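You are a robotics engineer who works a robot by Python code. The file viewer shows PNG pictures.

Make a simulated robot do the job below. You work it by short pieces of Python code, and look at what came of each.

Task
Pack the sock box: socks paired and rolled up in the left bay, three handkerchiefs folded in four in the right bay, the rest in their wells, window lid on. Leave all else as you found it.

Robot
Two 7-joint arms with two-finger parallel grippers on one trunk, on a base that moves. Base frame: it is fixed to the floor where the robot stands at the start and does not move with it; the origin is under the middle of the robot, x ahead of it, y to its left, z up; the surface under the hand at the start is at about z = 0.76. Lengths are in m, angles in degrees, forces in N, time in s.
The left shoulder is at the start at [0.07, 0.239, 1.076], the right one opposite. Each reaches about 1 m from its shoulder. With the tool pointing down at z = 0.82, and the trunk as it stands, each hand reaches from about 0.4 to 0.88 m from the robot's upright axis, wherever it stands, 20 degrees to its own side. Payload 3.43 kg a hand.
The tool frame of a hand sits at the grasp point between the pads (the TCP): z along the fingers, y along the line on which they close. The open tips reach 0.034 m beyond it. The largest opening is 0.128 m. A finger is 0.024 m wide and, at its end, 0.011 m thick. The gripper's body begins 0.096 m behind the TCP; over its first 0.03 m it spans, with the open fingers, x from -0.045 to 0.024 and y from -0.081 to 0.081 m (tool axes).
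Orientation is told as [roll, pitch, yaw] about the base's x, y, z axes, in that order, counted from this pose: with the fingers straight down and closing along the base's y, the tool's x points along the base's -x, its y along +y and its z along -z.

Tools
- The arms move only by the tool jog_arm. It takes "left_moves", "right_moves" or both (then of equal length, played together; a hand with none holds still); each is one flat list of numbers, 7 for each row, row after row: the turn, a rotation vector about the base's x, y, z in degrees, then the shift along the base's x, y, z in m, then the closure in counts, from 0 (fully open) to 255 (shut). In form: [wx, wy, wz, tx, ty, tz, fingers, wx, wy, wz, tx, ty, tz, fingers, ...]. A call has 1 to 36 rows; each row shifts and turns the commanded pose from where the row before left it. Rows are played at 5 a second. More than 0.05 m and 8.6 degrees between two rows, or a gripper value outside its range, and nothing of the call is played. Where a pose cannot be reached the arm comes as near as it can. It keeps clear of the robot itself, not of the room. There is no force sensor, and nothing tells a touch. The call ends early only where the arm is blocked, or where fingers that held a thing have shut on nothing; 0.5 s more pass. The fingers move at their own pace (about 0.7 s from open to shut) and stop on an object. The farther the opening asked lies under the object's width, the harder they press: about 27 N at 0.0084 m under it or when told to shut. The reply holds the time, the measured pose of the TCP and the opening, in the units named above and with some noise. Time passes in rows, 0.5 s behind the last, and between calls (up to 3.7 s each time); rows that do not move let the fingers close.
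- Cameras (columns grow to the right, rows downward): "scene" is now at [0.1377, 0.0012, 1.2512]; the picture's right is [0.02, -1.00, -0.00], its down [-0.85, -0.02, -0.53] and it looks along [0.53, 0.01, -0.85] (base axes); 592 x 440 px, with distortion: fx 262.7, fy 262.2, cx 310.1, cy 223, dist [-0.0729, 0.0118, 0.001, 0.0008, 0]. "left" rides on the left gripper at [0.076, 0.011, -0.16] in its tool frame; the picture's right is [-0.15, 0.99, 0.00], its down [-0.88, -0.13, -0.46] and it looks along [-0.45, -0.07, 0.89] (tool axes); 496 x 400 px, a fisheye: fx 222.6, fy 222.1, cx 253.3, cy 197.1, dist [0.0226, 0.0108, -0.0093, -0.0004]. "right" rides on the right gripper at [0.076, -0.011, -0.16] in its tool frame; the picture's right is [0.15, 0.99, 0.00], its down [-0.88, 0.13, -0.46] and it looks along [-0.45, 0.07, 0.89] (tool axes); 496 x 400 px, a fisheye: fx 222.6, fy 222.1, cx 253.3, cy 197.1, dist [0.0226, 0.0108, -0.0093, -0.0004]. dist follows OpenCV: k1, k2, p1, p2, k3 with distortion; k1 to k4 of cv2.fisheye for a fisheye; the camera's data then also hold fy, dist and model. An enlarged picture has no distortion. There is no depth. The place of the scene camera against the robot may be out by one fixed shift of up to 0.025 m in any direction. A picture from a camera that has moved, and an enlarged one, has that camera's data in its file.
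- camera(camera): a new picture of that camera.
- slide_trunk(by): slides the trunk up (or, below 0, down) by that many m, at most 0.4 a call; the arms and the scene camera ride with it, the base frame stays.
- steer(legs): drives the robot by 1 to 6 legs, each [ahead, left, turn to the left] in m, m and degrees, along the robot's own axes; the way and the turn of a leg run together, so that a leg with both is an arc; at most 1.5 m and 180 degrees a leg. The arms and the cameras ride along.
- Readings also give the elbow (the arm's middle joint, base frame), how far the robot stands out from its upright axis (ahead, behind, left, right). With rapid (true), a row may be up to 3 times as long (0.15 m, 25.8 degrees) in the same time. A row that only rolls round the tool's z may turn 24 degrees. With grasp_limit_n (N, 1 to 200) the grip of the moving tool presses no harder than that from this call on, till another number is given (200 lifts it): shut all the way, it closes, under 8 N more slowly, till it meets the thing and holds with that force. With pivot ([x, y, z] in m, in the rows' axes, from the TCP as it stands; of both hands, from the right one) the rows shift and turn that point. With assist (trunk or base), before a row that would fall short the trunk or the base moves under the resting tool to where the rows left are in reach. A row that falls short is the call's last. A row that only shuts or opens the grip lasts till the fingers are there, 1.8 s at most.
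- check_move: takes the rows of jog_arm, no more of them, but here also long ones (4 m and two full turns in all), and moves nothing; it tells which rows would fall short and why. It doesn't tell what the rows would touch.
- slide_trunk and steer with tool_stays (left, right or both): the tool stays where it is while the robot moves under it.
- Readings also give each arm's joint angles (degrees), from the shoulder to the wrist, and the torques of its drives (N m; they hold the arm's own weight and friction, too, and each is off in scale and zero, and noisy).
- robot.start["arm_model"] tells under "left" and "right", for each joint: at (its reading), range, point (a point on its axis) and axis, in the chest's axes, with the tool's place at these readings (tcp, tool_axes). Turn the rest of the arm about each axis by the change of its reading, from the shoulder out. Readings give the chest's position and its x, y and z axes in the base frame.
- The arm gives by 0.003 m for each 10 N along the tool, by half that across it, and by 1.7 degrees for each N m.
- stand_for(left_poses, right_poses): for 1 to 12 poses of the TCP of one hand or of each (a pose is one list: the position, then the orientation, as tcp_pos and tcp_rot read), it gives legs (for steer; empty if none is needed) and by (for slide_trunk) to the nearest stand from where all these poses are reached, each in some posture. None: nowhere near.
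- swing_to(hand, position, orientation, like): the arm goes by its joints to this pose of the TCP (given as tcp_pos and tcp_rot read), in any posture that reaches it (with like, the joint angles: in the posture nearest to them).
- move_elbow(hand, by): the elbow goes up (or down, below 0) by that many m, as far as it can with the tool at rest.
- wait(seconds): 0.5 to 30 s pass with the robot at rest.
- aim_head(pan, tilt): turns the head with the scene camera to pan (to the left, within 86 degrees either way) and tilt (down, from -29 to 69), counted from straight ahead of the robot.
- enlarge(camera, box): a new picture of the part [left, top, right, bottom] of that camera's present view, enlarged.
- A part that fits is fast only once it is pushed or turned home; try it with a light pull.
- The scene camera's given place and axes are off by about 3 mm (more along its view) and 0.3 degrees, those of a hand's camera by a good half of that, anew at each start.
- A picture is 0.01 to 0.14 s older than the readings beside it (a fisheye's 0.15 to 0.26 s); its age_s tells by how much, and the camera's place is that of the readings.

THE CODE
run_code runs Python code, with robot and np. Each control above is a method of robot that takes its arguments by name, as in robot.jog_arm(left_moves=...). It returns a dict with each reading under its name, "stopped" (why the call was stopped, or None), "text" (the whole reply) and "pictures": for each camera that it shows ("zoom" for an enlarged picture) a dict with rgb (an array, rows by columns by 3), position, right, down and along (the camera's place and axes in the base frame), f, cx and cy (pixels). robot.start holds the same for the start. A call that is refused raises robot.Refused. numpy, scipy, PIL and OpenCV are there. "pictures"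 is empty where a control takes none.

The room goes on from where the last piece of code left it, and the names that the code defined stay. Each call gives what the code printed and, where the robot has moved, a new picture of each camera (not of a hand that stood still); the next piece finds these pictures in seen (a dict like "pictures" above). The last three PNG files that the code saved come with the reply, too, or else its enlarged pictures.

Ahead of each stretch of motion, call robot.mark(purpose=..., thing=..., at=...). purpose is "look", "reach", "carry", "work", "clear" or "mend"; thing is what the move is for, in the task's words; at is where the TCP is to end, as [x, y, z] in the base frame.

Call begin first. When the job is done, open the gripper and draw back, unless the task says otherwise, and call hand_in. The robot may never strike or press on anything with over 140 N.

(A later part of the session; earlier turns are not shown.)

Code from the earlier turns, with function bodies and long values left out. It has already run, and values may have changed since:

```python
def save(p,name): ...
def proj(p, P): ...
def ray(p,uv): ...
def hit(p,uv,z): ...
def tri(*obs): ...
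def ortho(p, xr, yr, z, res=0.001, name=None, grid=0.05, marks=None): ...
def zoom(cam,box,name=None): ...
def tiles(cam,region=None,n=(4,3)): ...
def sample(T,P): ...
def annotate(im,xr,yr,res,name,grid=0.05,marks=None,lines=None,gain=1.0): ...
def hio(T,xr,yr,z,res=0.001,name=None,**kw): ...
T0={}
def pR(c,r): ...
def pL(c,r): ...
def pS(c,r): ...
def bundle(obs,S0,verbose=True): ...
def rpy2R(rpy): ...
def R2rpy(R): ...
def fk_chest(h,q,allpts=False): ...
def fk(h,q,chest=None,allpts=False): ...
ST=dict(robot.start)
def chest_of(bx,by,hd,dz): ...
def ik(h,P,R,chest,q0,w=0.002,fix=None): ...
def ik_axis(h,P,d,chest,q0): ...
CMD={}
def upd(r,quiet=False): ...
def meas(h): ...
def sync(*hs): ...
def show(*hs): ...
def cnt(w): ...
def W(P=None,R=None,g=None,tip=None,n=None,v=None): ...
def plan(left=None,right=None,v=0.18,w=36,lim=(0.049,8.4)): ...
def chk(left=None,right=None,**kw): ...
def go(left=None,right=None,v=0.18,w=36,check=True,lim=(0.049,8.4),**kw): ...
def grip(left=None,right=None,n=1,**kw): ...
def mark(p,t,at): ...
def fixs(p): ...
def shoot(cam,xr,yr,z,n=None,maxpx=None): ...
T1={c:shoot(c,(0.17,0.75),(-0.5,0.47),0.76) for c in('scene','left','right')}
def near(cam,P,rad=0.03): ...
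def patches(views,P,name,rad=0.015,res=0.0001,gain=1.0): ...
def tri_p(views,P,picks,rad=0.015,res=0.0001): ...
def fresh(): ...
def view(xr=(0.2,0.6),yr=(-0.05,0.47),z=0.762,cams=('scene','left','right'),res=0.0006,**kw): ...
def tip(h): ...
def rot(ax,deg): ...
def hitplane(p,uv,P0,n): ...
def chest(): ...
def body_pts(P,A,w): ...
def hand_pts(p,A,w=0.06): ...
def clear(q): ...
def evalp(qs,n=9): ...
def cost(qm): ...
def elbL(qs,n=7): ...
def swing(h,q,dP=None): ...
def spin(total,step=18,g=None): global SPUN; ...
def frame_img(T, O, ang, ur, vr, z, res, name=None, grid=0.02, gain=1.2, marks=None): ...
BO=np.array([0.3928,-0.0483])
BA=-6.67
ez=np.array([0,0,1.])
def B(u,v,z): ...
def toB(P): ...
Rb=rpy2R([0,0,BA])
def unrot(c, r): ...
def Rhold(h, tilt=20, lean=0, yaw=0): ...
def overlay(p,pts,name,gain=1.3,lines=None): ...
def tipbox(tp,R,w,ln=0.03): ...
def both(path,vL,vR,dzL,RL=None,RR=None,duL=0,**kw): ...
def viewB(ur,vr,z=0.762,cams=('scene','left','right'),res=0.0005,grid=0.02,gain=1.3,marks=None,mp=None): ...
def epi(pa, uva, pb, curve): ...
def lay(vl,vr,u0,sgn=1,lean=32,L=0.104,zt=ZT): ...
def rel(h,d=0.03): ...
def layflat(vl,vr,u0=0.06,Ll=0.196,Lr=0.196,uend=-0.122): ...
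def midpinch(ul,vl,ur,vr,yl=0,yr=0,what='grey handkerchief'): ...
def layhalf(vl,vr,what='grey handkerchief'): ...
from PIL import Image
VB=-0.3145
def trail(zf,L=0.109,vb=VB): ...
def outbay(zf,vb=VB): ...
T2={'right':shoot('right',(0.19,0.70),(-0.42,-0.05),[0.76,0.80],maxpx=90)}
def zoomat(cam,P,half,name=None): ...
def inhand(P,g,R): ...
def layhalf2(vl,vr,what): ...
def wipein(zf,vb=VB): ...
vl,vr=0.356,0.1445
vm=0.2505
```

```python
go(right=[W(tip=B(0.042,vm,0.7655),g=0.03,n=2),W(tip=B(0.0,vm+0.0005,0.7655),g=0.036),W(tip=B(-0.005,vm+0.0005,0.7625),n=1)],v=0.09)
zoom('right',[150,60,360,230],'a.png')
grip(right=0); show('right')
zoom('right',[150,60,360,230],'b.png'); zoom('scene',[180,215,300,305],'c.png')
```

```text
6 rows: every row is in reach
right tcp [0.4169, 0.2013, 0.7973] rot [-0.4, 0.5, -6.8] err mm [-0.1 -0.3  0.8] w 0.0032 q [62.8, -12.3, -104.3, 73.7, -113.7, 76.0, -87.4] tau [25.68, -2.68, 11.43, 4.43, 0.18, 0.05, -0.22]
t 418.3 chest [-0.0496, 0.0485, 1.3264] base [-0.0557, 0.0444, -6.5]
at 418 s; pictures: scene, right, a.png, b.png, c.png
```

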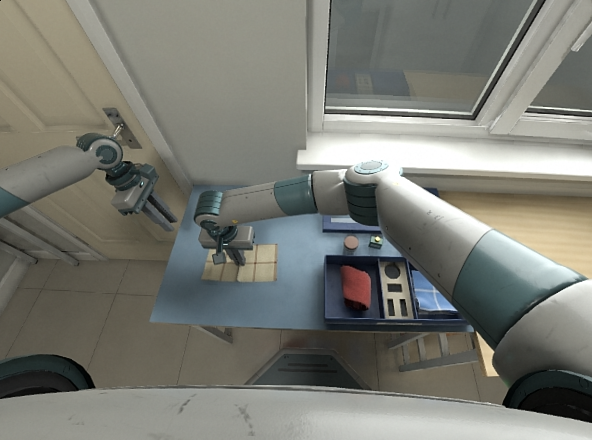

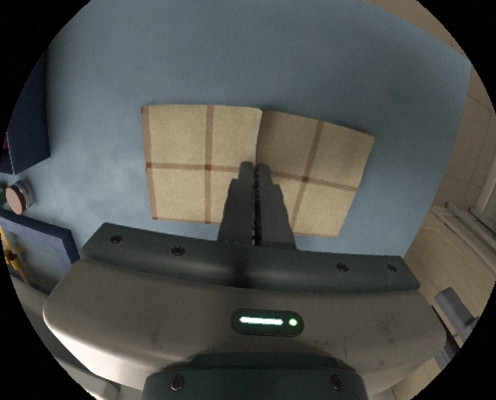

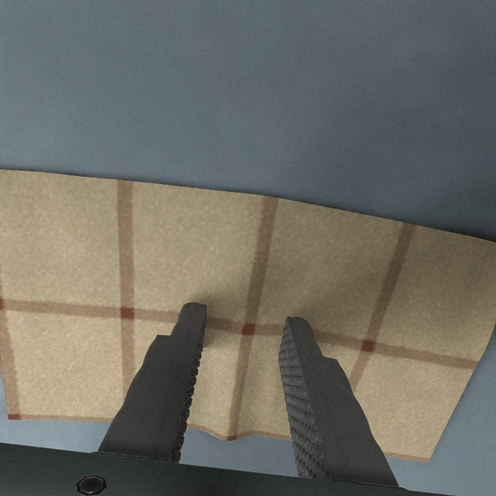

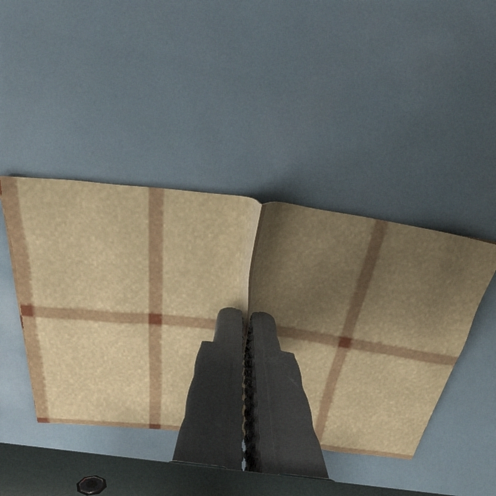

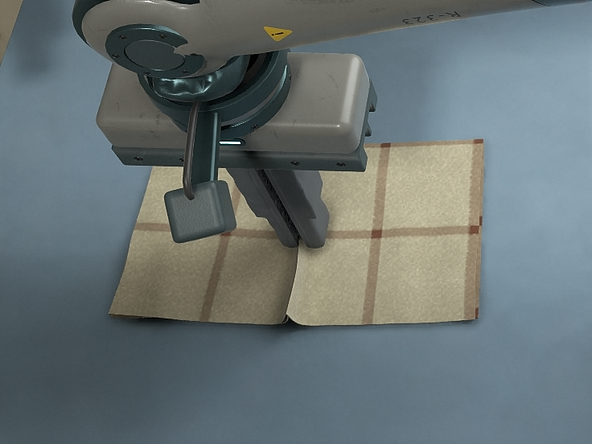

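```python
mark('carry','beige handkerchief',B(-0.13,VB,0.822))
go(right=[W(tip=B(-0.005,vm,0.81),v=0.09),W(tip=B(-0.006,vm-0.002,0.878)),W(tip=B(-0.005,0.15,0.942),R=rot(ez,-10)@Rb)],v=0.14); show('right')
zoom('scene',[215,195,315,295],'a.png')
```

```text
11 rows: every row is in reach
right tcp [0.4058, 0.1009, 0.9768] rot [-0.3, 0.4, -16.7] err mm [ 0.5 -0.4  0.8] w 0.0032 q [76.6, 3.2, -93.1, 104.8, -103.7, 89.9, -67.7] tau [27.78, 0.86, 13.86, 3.72, 0.08, -0.14, -0.16]
t 421.1 chest [-0.0493, 0.0479, 1.3253] base [-0.0557, 0.0444, -6.5]
at 421 s; pictures: scene, right, a.png
```

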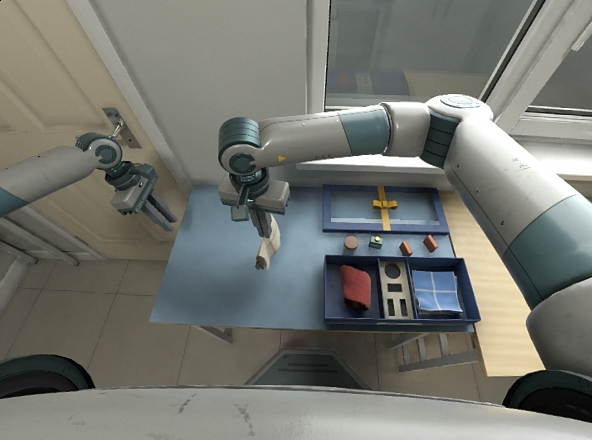

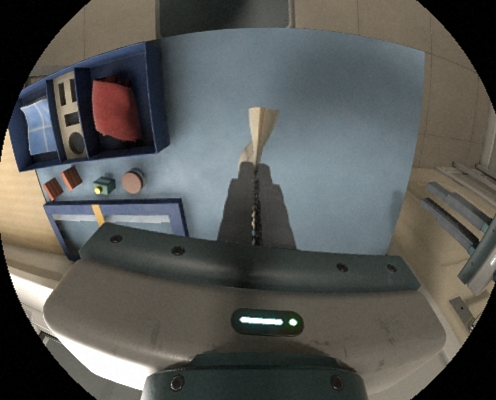

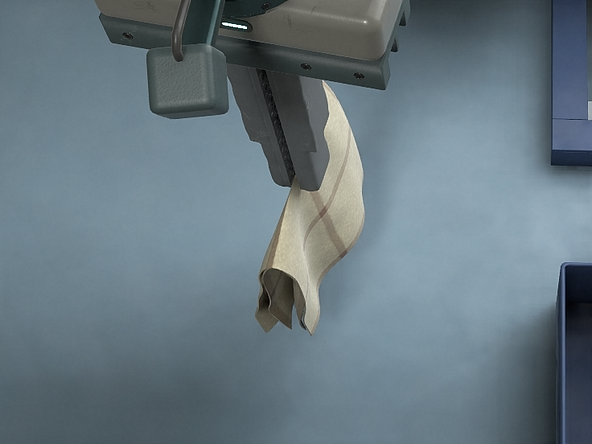

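```python
path=[W(tip=B(0.02,-0.02,0.955),R=rot(ez,-40)@Rb,v=0.18),W(tip=B(0.045,-0.23,0.953),R=rot(ez,-78)@Rb,v=0.18),W(tip=B(0.052,VB,0.937),R=Rhold('right',0),v=0.15)]
wi=wipein(0.776)[1:]; wi[-2]=W(tip=B(-0.092,VB,0.810),R=Rhold('right',0,-11))
go(right=path+wi,v=0.11,w=40); show('right')
zoom('scene',[385,235,495,335],'a.png')
zoom('right',[170,80,400,260],'b.png')
```

```text
28 rows: every row is in reach
right tcp [0.2184, -0.3459, 0.8226] rot [14.8, 0.2, -96.6] err mm [-0.  -1.4  0.8] w 0.0028 q [40.2, 74.3, -97.8, 137.1, -160.1, 63.3, -6.8] tau [8.2, 11.26, 6.74, 7.4, 0.04, -0.09, -0.22]
t 428.0 chest [-0.0512, 0.0454, 1.3262] base [-0.0557, 0.0444, -6.5]
at 428 s; pictures: scene, right, a.png, b.png
```

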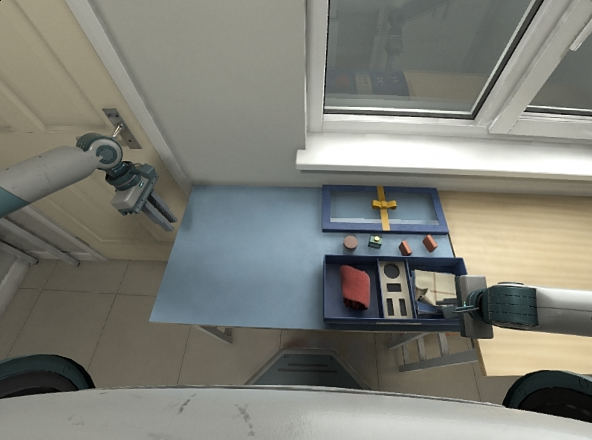

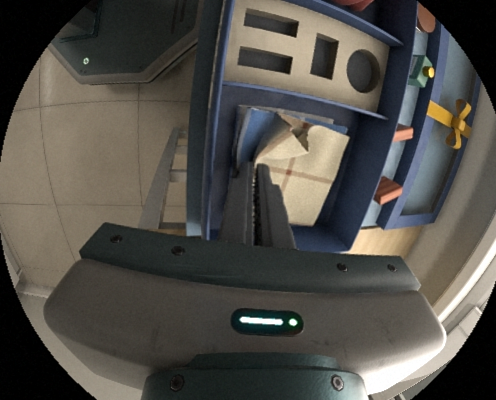

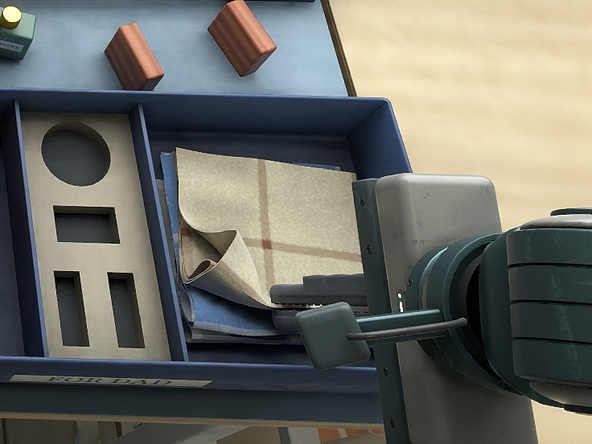

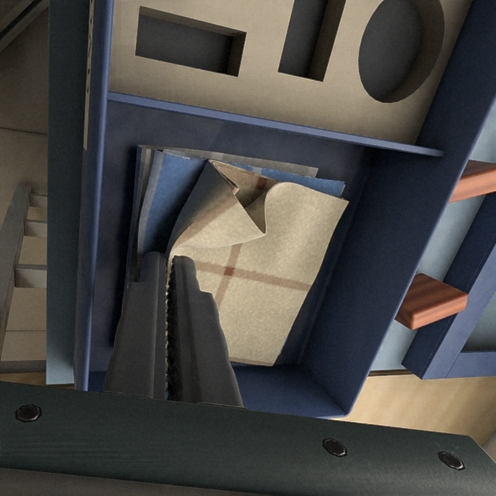

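```python
mark('mend','beige handkerchief',B(-0.13,VB,0.822))
go(right=[W(tip=B(-0.115,VB,0.815),R=Rhold('right',0,-14)),W(tip=B(-0.082,VB,0.852),R=Rhold('right',0,-12))],v=0.10); show('right')
zoom('scene',[385,235,495,335],'a.png')
zoom('right',[170,80,400,260],'b.png')
```

```text
5 rows: every row is in reach
right tcp [0.2674, -0.3512, 0.8848] rot [12.0, 0.2, -96.6] err mm [-0.4 -0.9 -0.5] w 0.0028 q [50.5, 75.2, -91.6, 138.7, -140.0, 68.6, -16.2] tau [10.69, 9.14, 8.8, 6.03, -0.11, -0.31, -0.16]
t 430.2 chest [-0.0511, 0.0453, 1.3262] base [-0.0557, 0.0444, -6.5]
at 430 s; pictures: scene, right, a.png, b.png
```

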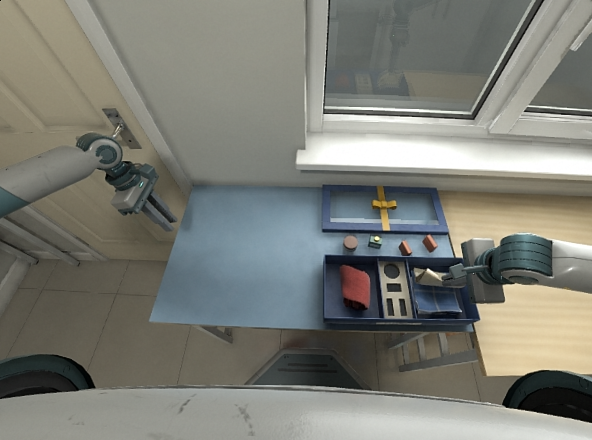

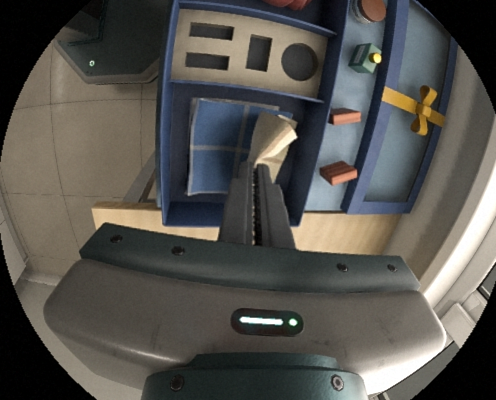

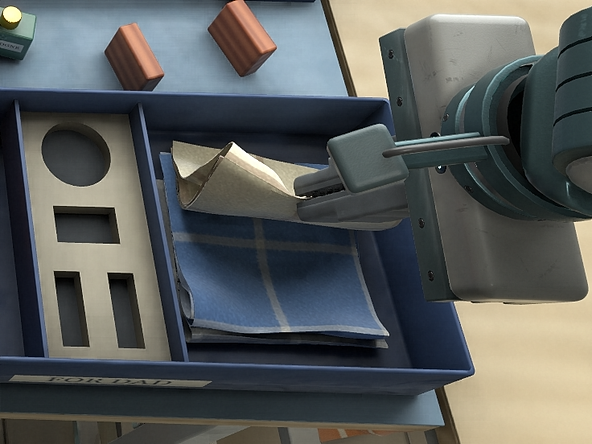

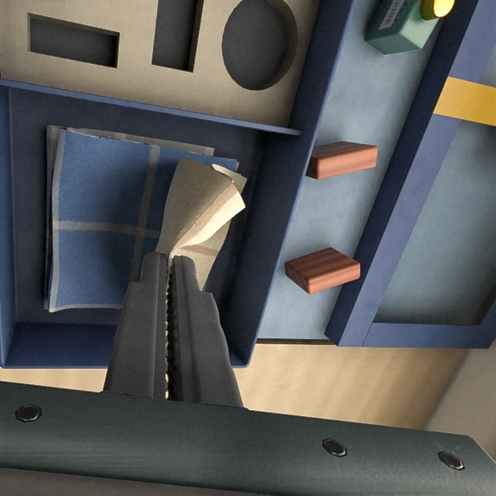

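```python
Rr_=[W(tip=B(-0.112,VB,0.817),R=Rhold('right',0,-17)),W(tip=B(-0.133,VB,0.789),R=Rhold('right',0,-20)),W(tip=B(-0.132,VB,0.790),g=0.016,n=2)]
out=[W(tip=B(-0.139,VB,0.815),R=Rhold('right',0,-15),n=2),W(tip=B(-0.132,VB,0.838),R=Rhold('right',0,-8),n=2)]
if chk(right=Rr_+out,v=0.1):
    go(right=Rr_,v=0.1); zoom('right',[170,80,400,260],'c.png')
    mark('clear','beige handkerchief',B(-0.132,VB,0.87))
    go(right=out,v=0.1); show('right')
    zoom('scene',[385,235,495,335],'a.png')
    zoom('right',[170,80,400,260],'b.png')
```

```text
11 rows: every row is in reach
7 rows: every row is in reach
4 rows: every row is in reach
right tcp [0.221, -0.3456, 0.8713] rot [7.7, 0.2, -96.8] err mm [ 0.5 -0.8 -0.4] w 0.0156 q [-0.1, 69.8, -37.8, 140.8, -138.6, 80.4, -28.9] tau [7.22, 13.1, 8.88, 6.97, 0.08, -0.03, -0.23]
t 434.3 chest [-0.0512, 0.0455, 1.3266] base [-0.0557, 0.0444, -6.5]
at 434 s; pictures: scene, right, c.png, a.png, b.png
```

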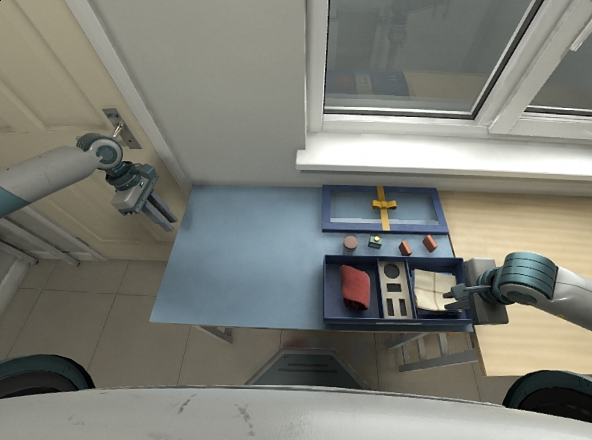

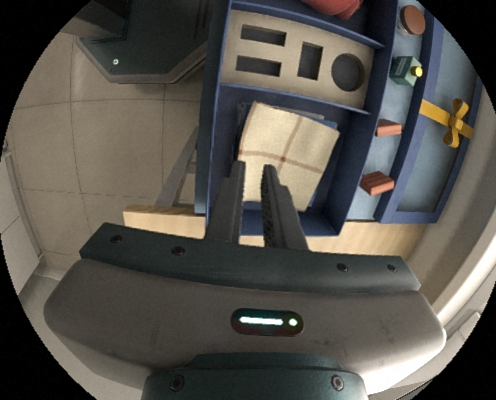

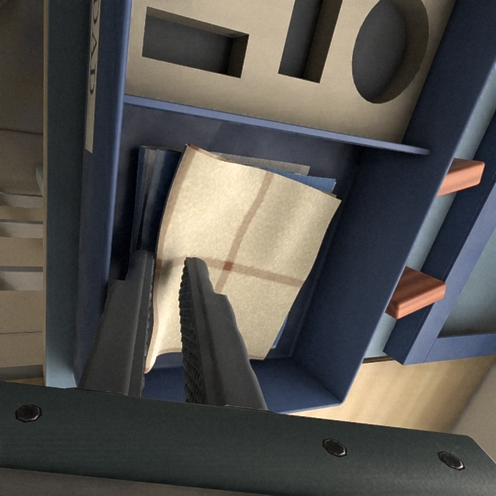

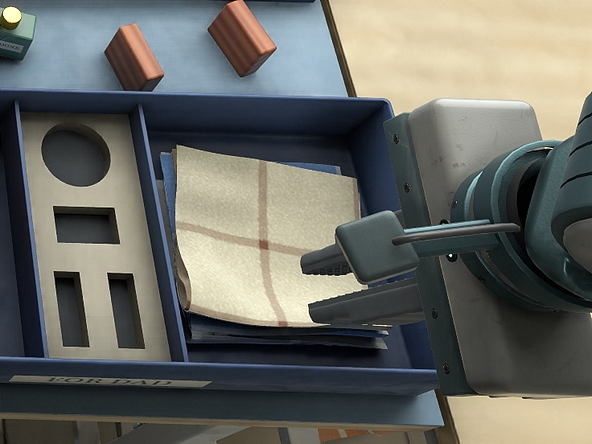

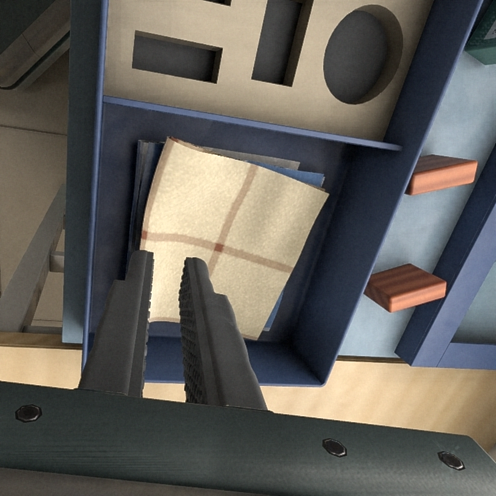

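```python
print(np.round(toB(np.array(ST['right_elbow'])),3))
zoom('scene',[400,262,460,318],'a.png')
zoom('scene',[335,222,447,268],'b.png')
T3={'right':shoot('right',(0.19,0.50),(-0.42,-0.08),[0.76,0.80],maxpx=85)}
T3['scene']=shoot('scene',(0.19,0.50),(-0.44,-0.05),[0.76,0.80],maxpx=70)
frame_img(T3['right'],BO,BA,(-0.18,0.11),(-0.40,-0.04),0.789,0.0004,'c.png',grid=0.02,gain=1.3)
```

```text
[-0.357 -0.593  1.16 ]
at 434 s; pictures: a.png, b.png, c.png
```

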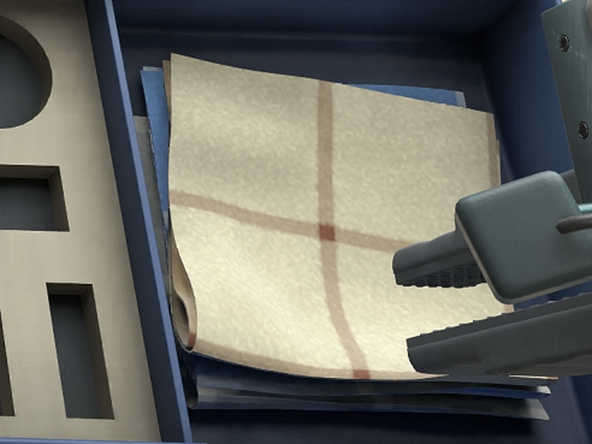

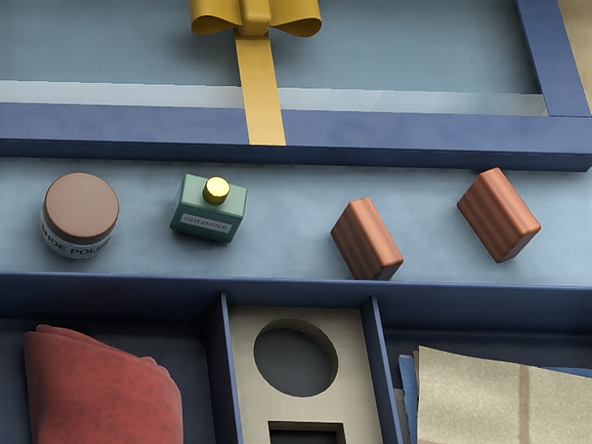

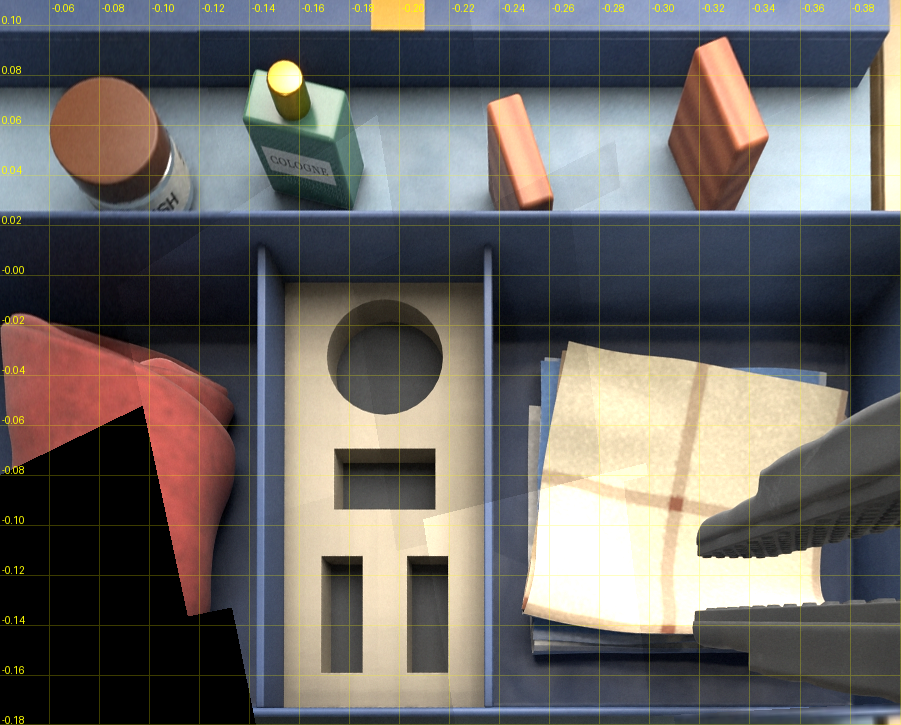

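```python
for k,T in [('T0',T0),('T1',T1),('T2',T2),('T3',T3)]:
    for c,v in T.items():
        print(k,c,len(v),np.round(toB(v[0]['position']),3))
def strip(views,ur,vr,z,res,name,gain=1.3,grid=0.01):
    ims=[]
    for T in views:
        frame_img(T,BO,BA,ur,vr,z,res,'tmp.png',grid=grid,gain=gain); ims.append(np.array(Image.open('tmp.png').convert('RGB')))
    Image.fromarray(np.concatenate(ims,1)).save(name)
strip([T2['right'],T3['right'],T3['scene']],(-0.17,0.0),(-0.235,-0.155),0.789,0.0002,'a.png')
```

```text
T0 scene 16 [-0.262  0.009  1.246]
T0 right 13 [ 0.013 -0.216  1.134]
T0 left 16 [0.058 0.203 1.16 ]
T1 scene 13 [-0.461 -0.008  1.495]
T1 left 13 [-0.122  0.148  1.41 ]
T1 right 9 [-0.214 -0.263  1.383]
T2 right 13 [-0.063 -0.159  1.07 ]
T2 scene 10 [-0.321  0.034  1.496]
T3 right 10 [-0.169 -0.24   1.029]
T3 scene 10 [-0.322  0.034  1.497]
at 434 s; pictures: tmp.png, a.png
```

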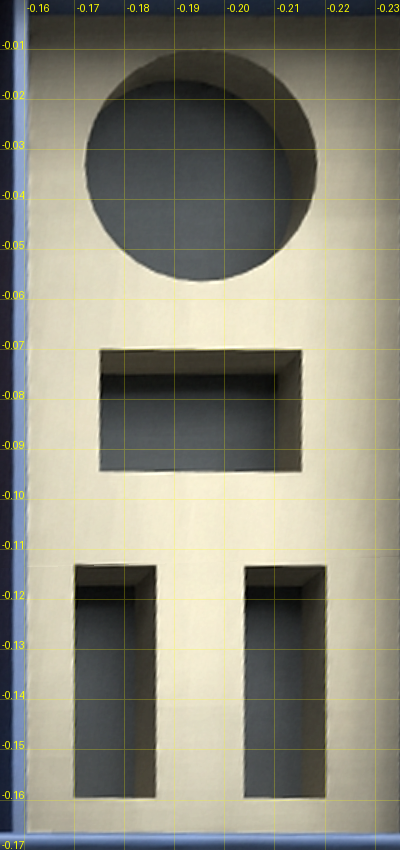

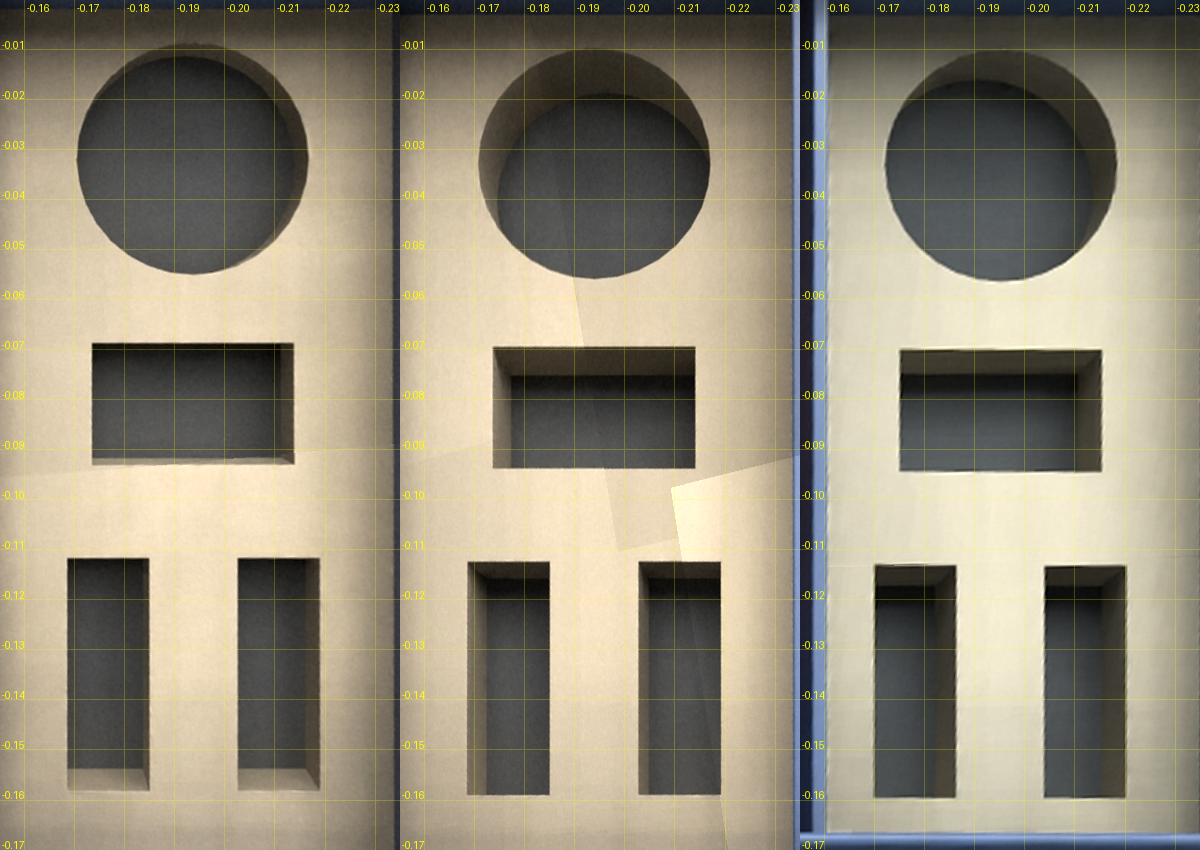

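```python
import os
V3=[T2['right'],T3['right'],T0['right'],T3['scene']]
strip(V3,(0.015,0.095),(-0.115,-0.055),0.789,0.0002,'a.png')
strip(V3,(0.02,0.10),(-0.19,-0.13),0.789,0.0002,'b.png')
os.remove('tmp.png')
```

```text
at 434 s; pictures: a.png, b.png
```

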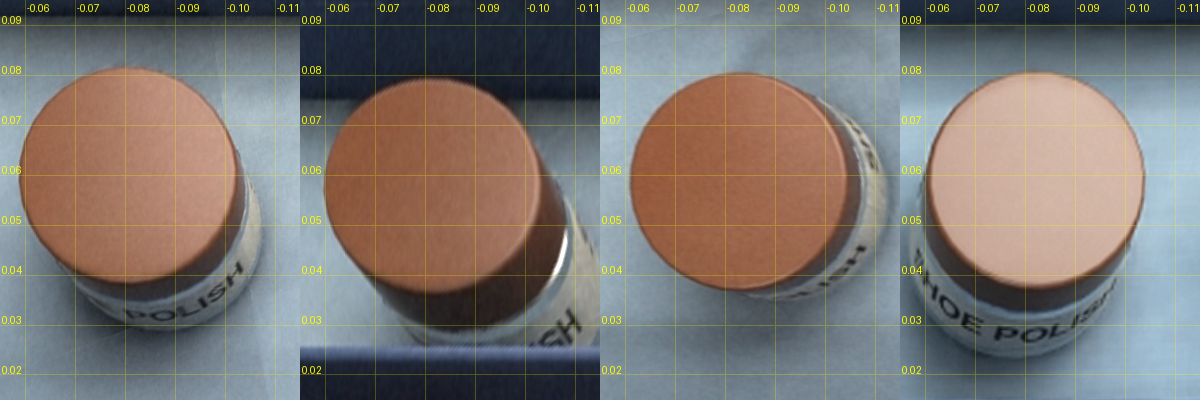

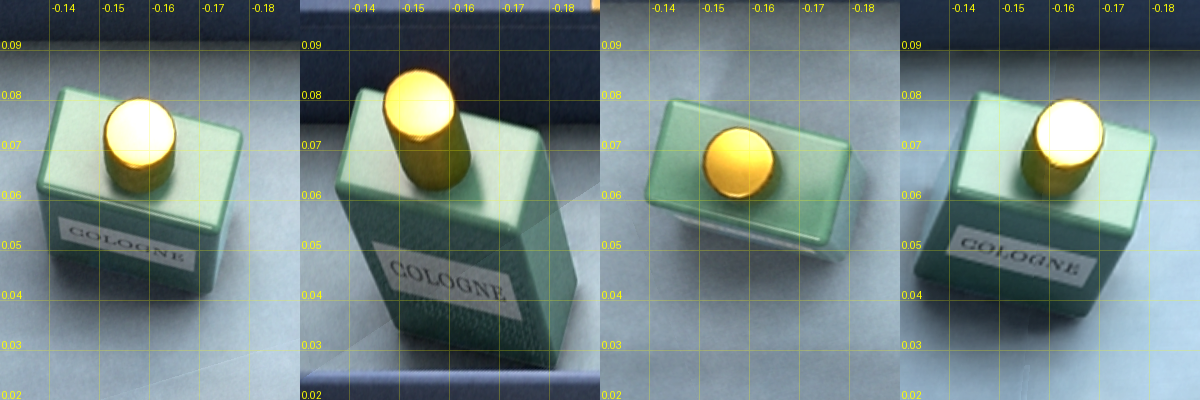

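```python
strip(V3,(0.005,0.085),(-0.28,-0.22),0.792,0.0002,'a.png')
strip(V3,(0.025,0.105),(-0.36,-0.30),0.792,0.0002,'b.png')
os.remove('tmp.png')
```

```text
at 434 s; pictures: a.png, b.png
```

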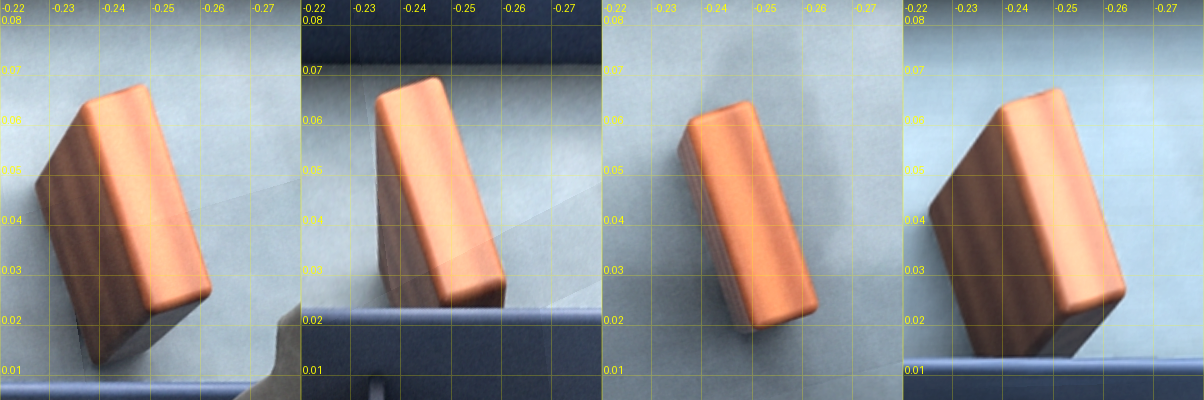

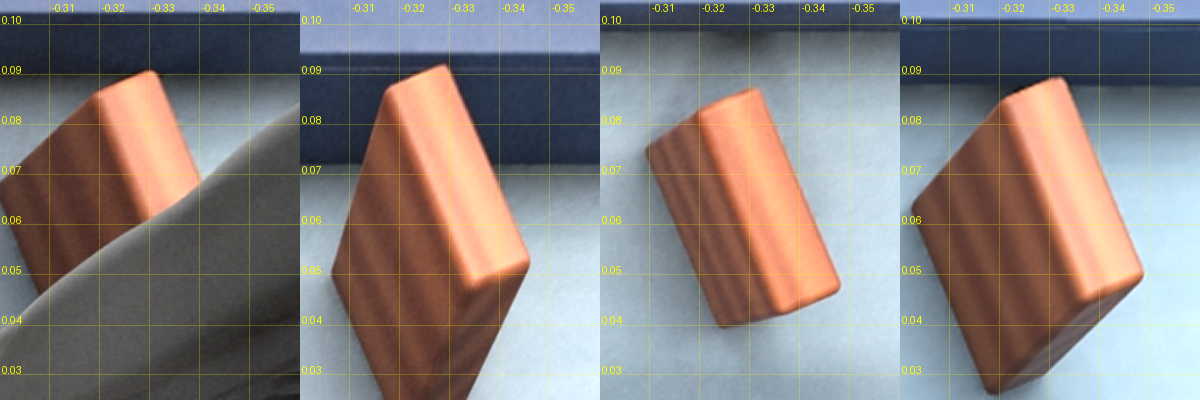

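```python
def triB(views,pts,z):
    A=np.zeros((3,3)); b=np.zeros(3); L=[]
    for T,p in zip(views,pts):
        if p is None: continue
        o=T[0]['position']; d=B(p[0],p[1],z)-o; D=np.linalg.norm(d); d/=D; M=np.eye(3)-np.outer(d,d); w=1/(0.0005**2+(0.003*D)**2)
        A+=w*M; b+=w*M@o; L.append((M,o))
    X=np.linalg.solve(A,b); print(np.round(toB(X),4),[round(float(np.linalg.norm(M@(X-o)))*1000,1) for M,o in L]); return X
tin=triB(V3,[(0.060,-0.0804),(0.0579,-0.0814),(0.0588,-0.0826),(0.0592,-0.0824)],0.789)
bot=triB(V3,[(0.0679,-0.1581),(0.0679,-0.1576),(0.0655,-0.1598),(0.0668,-0.161)],0.789)
b1=triB(V3,[(0.0453,-0.2496),(0.0471,-0.2479),(0.0419,-0.250),(0.045,-0.252)],0.792)
b2=triB(V3,[None,(0.0695,-0.3315),(0.0649,-0.3339),(0.0668,-0.3335)],0.792)
wr=triB(V3,[(-0.0317,-0.1935),(-0.0327,-0.1939),None,(-0.0332,-0.1953)],0.789)
wq=triB(V3,[(-0.0807,-0.1936),(-0.0815,-0.1939),None,(-0.0822,-0.1952)],0.789)
w1=triB(V3,[(-0.1348,-0.1766),(-0.1357,-0.1768),None,(-0.1362,-0.1782)],0.789)
w2=triB(V3,[(-0.1348,-0.2108),(-0.1357,-0.211),None,(-0.1363,-0.212)],0.789)
frame_img(T3['scene'],BO,BA,(-0.18,0.32),(-0.44,0.02),0.78,0.0006,'a.png',grid=0.02,gain=1.3);
```

```text
[ 0.059 -0.081  0.788] [1.2, 0.7, 1.2, 1.4]
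[ 0.066 -0.159  0.792] [1.2, 0.6, 1.4, 1.3]
[ 0.042 -0.248  0.798] [1.1, 0.6, 1.3, 1.3]
[ 0.064 -0.331  0.798] [1.2, 1.3, 0.3]
[-0.032 -0.194  0.788] [0.3, 0.2, 2.1]
[-0.081 -0.194  0.788] [0.3, 0.2, 1.9]
[-0.135 -0.177  0.788] [0.4, 0.3, 1.8]
[-0.135 -0.211  0.788] [0.3, 0.2, 1.5]
at 434 s; pictures: a.png
```

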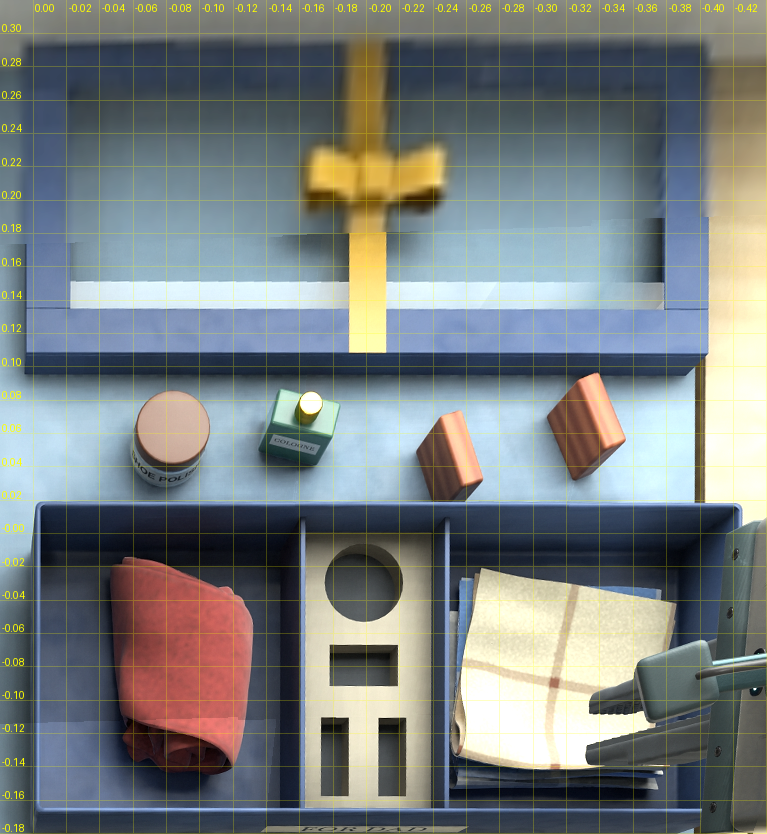

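```python
strip([T2['right'],T3['right'],T3['scene']],(-0.17,0.0),(-0.235,-0.155),0.788,0.0002,'a.png',gain=3.5,grid=0.05)
os.remove('tmp.png')
```

```text
at 434 s; pictures: a.png
```

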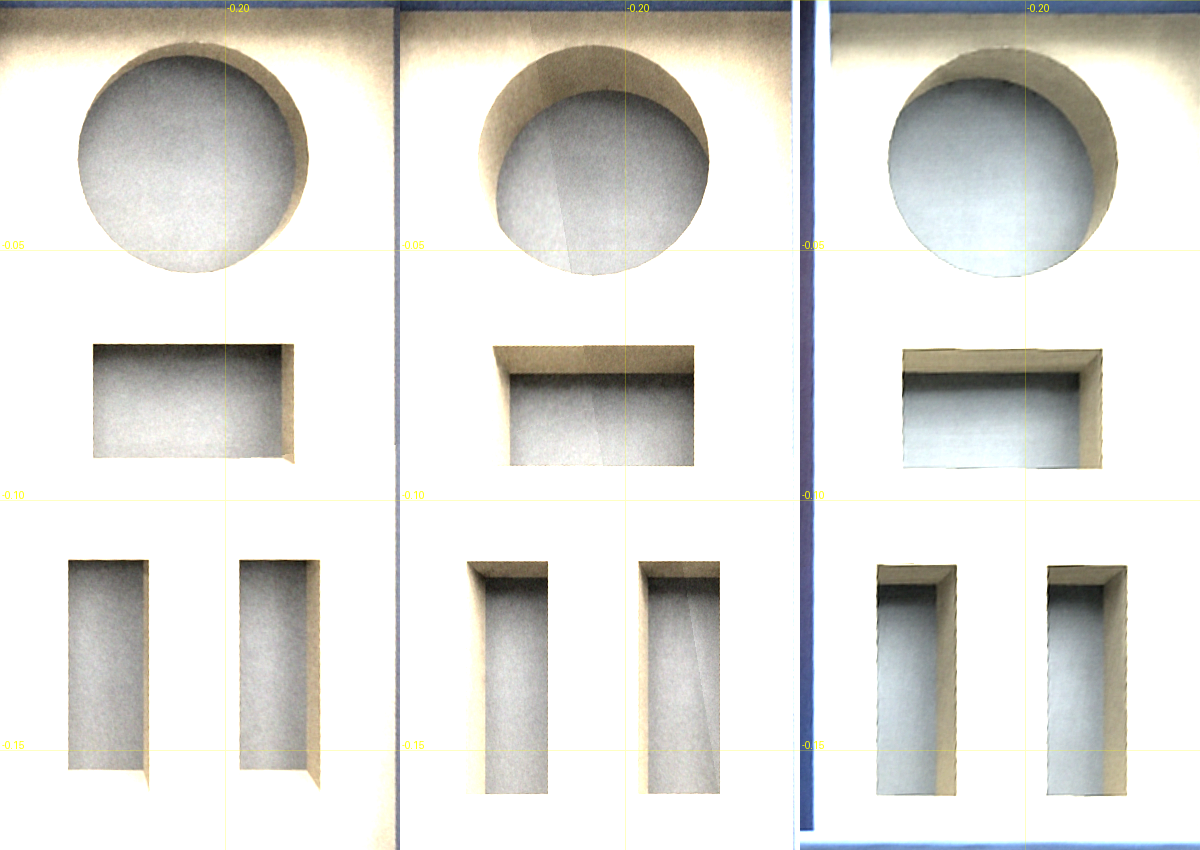

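```python
Rf=rot(ez,-180)@Rb
def RF(y): return rot(ez,y)@Rf
Rr_=[W(tip=B(-0.06,-0.32,0.862),R=rot(ez,-115)@Rb,g=0.022),W(tip=B(0.04,-0.329,0.85),R=RF(30),g=0.028),W(tip=B(0.0645,-0.331,0.812),R=RF(22.7))]
if chk(right=Rr_+[W(tip=B(0.0645,-0.331,0.78)),W(tip=B(0.06,-0.325,0.855)),W(tip=B(-0.12,-0.22,0.86),R=Rf),W(tip=B(-0.135,-0.211,0.795))]):
    mark('reach','cedar block',B(0.0645,-0.331,0.814))
    go(right=Rr_,w=42); show('right')
    zr=zoom('right',[200,115,310,215],'a.png'); print(np.round(toB(np.array(ST['right_elbow'])),3))
```

```text
23 rows: every row is in reach
11 rows: every row is in reach
right tcp [0.4184, -0.3854, 0.8453] rot [-0.2, 0.3, -164.0] err mm [-0.  -0.8 -0.7] w 0.0266 q [24.5, 47.4, -34.1, 104.5, -127.5, 96.6, 11.3] tau [18.01, 11.03, 11.59, 7.2, 0.03, -0.18, -0.2]
t 437.1 chest [-0.0506, 0.0456, 1.3263] base [-0.0557, 0.0444, -6.5]
[-0.233 -0.5    1.062]
at 437 s; pictures: scene, right, a.png
```

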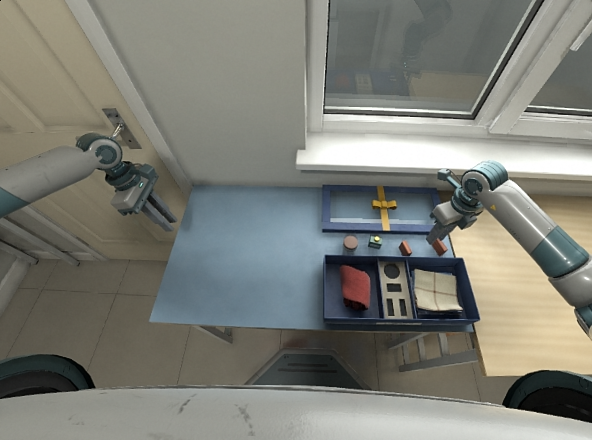

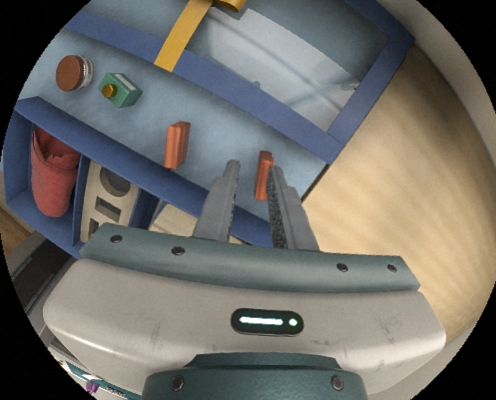

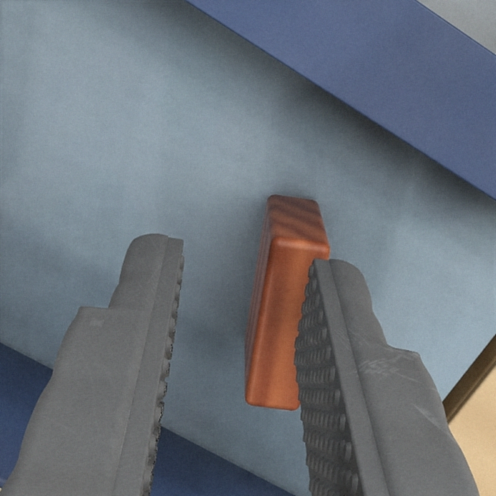

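```python
def tipframe(h):
    R=rpy2R(ST[h+'_tcp_rot']); P=np.array(ST[h+'_tcp_pos']); return P+0.034*R[:,2],R
print([k for k in ST.keys()])
try:
    t,Rr=tipframe('right')
except Exception as ex: print(ex); t=tip('right'); Rr=CMD['right'][1]
for nm,uv,z in [('tipL',(183,239),t[2]),('tipR',(315,260),t[2]),('far l',(272,238),0.797),('far r',(329,246),0.797),('near l',(247,404),0.797),('near mid',(296,409),0.797),('bot far l',(269,195),0.76),('bot far r',(319,202),0.76)]:
    P=hit(zr,uv,z); print(nm,np.round(toB(P)*1000,1),np.round((P-t)@Rr*1000,1))
print(np.round((zr['position']-t)@Rr*1000,1))
```

```text
['stopped', 'text', 't', 'left_tcp_pos', 'left_tcp_rot', 'left_gripper_width', 'left_joint angles', 'left_joint torques', 'left_elbow', 'right_tcp_pos', 'right_tcp_rot', 'right_gripper_width', 'right_joint angles', 'right_joint torques', 'right_elbow', 'trunk travel left (down, up)', 'robot x, y, heading', 'stands out', 'chest position', 'chest axes', 'head pan, tilt', 'pictures', 'arm_model', "left joints allow a turn about the tool's z of", "right joints allow a turn about the tool's z of", 'taken']
tipL [  69.9 -313.7  811.3] [ 11.7 -14.5   0.1]
tipR [  80.6 -340.5  811.3] [11.3 14.2  0. ]
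far l [  76.4 -332.6  797. ] [10.3  5.4 14.3]
far r [  81.5 -344.9  797. ] [10.4 18.7 14.3]
near l [  36.7 -350.   797. ] [-33.    6.2  14.1]
near mid [  41.9 -361.3  797. ] [-32.5  18.6  14.1]
bot far l [  76.6 -332.7  760. ] [10.3  5.7 51.3]
bot far r [  81.9 -345.1  760. ] [10.4 19.2 51.3]
[  75.3  -11.7 -194.5]
at 437 s; pictures: none, as the robot has not moved
```

```python
T4={'scene':shoot('scene',(0.19,0.50),(-0.44,-0.05),[0.76,0.80],maxpx=70),'right':shoot('right',(0.36,0.52),(-0.44,-0.10),[0.76,0.80],maxpx=85)}
frame_img(T4['scene'],BO,BA,(-0.18,0.14),(-0.44,0.02),0.797,0.0006,'a.png',grid=0.02,gain=1.3)
frame_img(T3['scene'],BO,BA,(-0.18,0.14),(-0.44,0.02),0.797,0.0006,'b.png',grid=0.02,gain=1.3)
frame_img(T4['right'],BO,BA,(-0.02,0.14),(-0.44,-0.04),0.797,0.0005,'c.png',grid=0.02,gain=1.3);
```

```text
at 437 s; pictures: a.png, b.png, c.png
```

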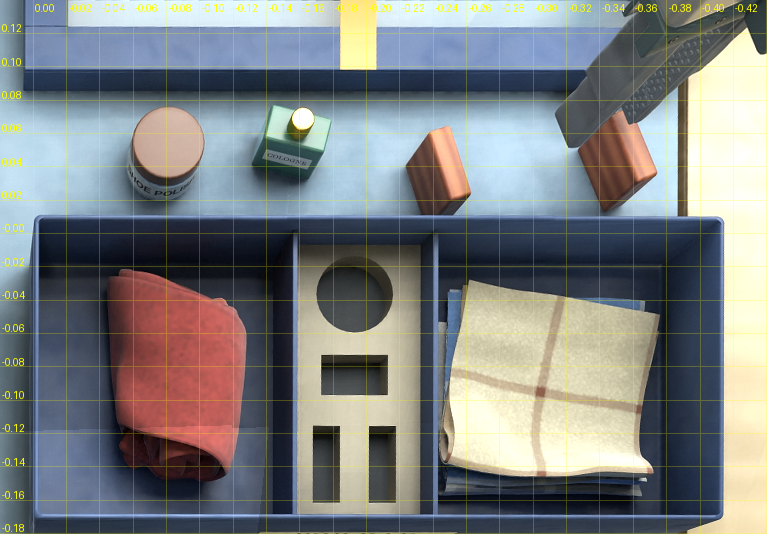

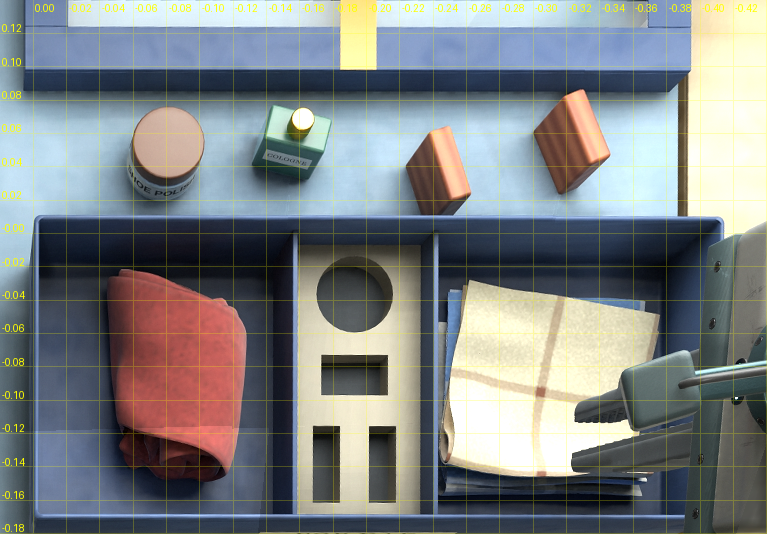

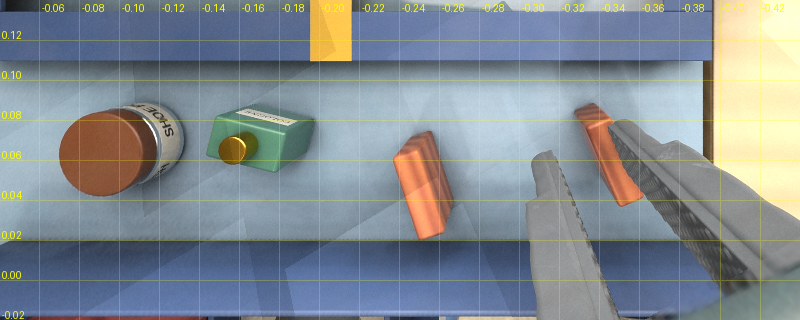

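```python
zs=fixs(zoom('scene',[412,222,468,264],'a.png')); zr=zoom('right',[215,125,315,215],'b.png')
r=robot.camera(camera='scene'); print(r['text'][:1500])
```

```text
taken
at 437 s; pictures: a.png, b.png
```

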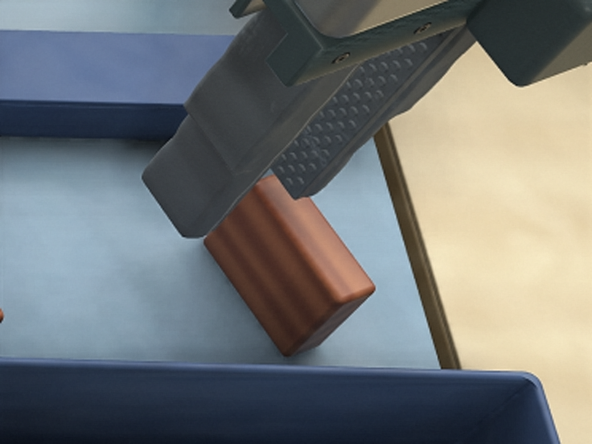

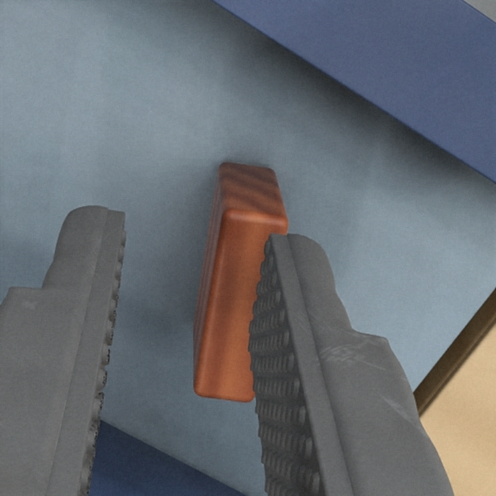

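```python
for nm,a,b in [('near l top',(338,303),(196,394)),('near r top',(376,290),(253,402)),('far l bottom',(204,240),(220,164))]:
    X,e=tri((zs,a),(zr,b)); print(nm,np.round(toB(X)*1000,1),e)
for nm,a,z in [('near l top',(338,303),0.797),('near r top',(376,290),0.797),('far l bottom',(204,240),0.76),('near l bottom',(285,356),0.76),('finger l near',(200,237),0.811),('finger r near',(297,198),0.811)]:
    print(nm,np.round(toB(hit(zs,a,z))*1000,1))
t,Rr=tipframe('right')
for y in (-0.0143,0.0143): print(np.round(toB(t+Rr@np.array([-0.012,y,0]))*1000,1))
```

```text
near l top [  33.1 -356.7  794.2] [0.0061, 0.0061]
near r top [  37.9 -369.5  793.3] [0.0061, 0.0061]
far l bottom [  72.9 -339.3  759.6] [0.007, 0.007]
near l top [  31.1 -361.8  797. ]
near r top [  35.7 -374.1  797. ]
far l bottom [  70.7 -346.1  760. ]
near l bottom [  31.2 -362.   760. ]
finger l near [  44.5 -318.8  811. ]
finger r near [  58.3 -350.4  811. ]
[  48.1 -323.1  811.3]
[  59.1 -349.5  811.2]
at 437 s; pictures: none, as the robot has not moved
```

```python
upd(robot.wait(seconds=1.0))
zs=fixs(zoom('scene',[412,222,468,264],'a.png')); zr=zoom('right',[215,115,345,235],'b.png'); show('right')
```

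```text
right tcp [0.4185, -0.3854, 0.8454] rot [-0.1, 0.3, -163.9] err mm [ 0.1 -0.8 -0.6] w 0.0266 q [24.5, 47.4, -34.1, 104.6, -127.5, 96.6, 11.3] tau [18.55, 10.85, 11.35, 6.93, 0.11, -0.07, -0.19]
t 438.1 chest [-0.0504, 0.0456, 1.3263] base [-0.0557, 0.0444, -6.5]
at 438 s; pictures: scene, a.png, b.png
```

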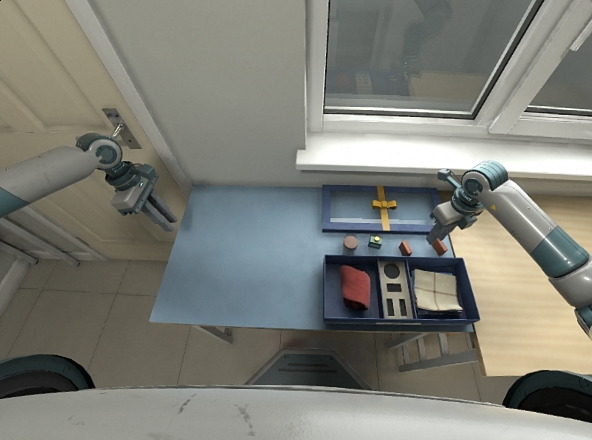

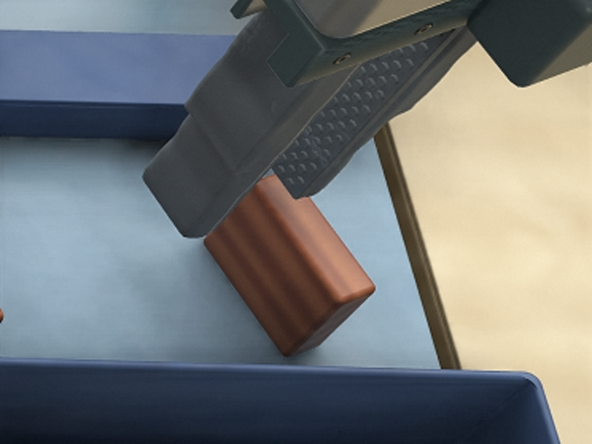

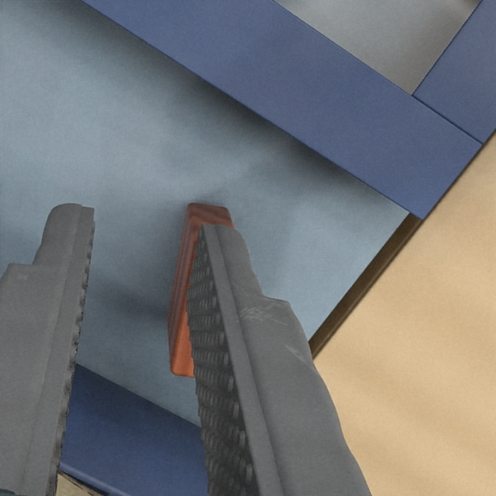

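```python
t,Rr=tipframe('right'); Q={}
for nm,uv,z in [('bfl',(188,203),0.76),('bfr',(229,208),0.76),('tnl',(170.5,374),0.797)]:
    P=hit(zr,uv,z); Q[nm]=toB(P); print(nm,np.round(toB(P)*1000,1),np.round((P-t)@Rr*1000,1))
d=Q['bfl'][:2]-Q['tnl'][:2]; print(np.degrees(np.arctan2(d[1],d[0])),np.linalg.norm(d))
c=(Q['bfr'][:2]+Q['tnl'][:2])/2; print(np.round(c*1000,1))
```

```text
bfl [  71.5 -344.7  760. ] [ 0.9 14.7 51.4]
bfr [  77.1 -357.1  760. ] [ 1.2 28.3 51.4]
tnl [  31.5 -361.8  797. ] [-42.4  14.9  14.2]
23.106155926760252 0.04350830542613629
[  54.3 -359.5]
at 438 s; pictures: none, as the robot has not moved
```

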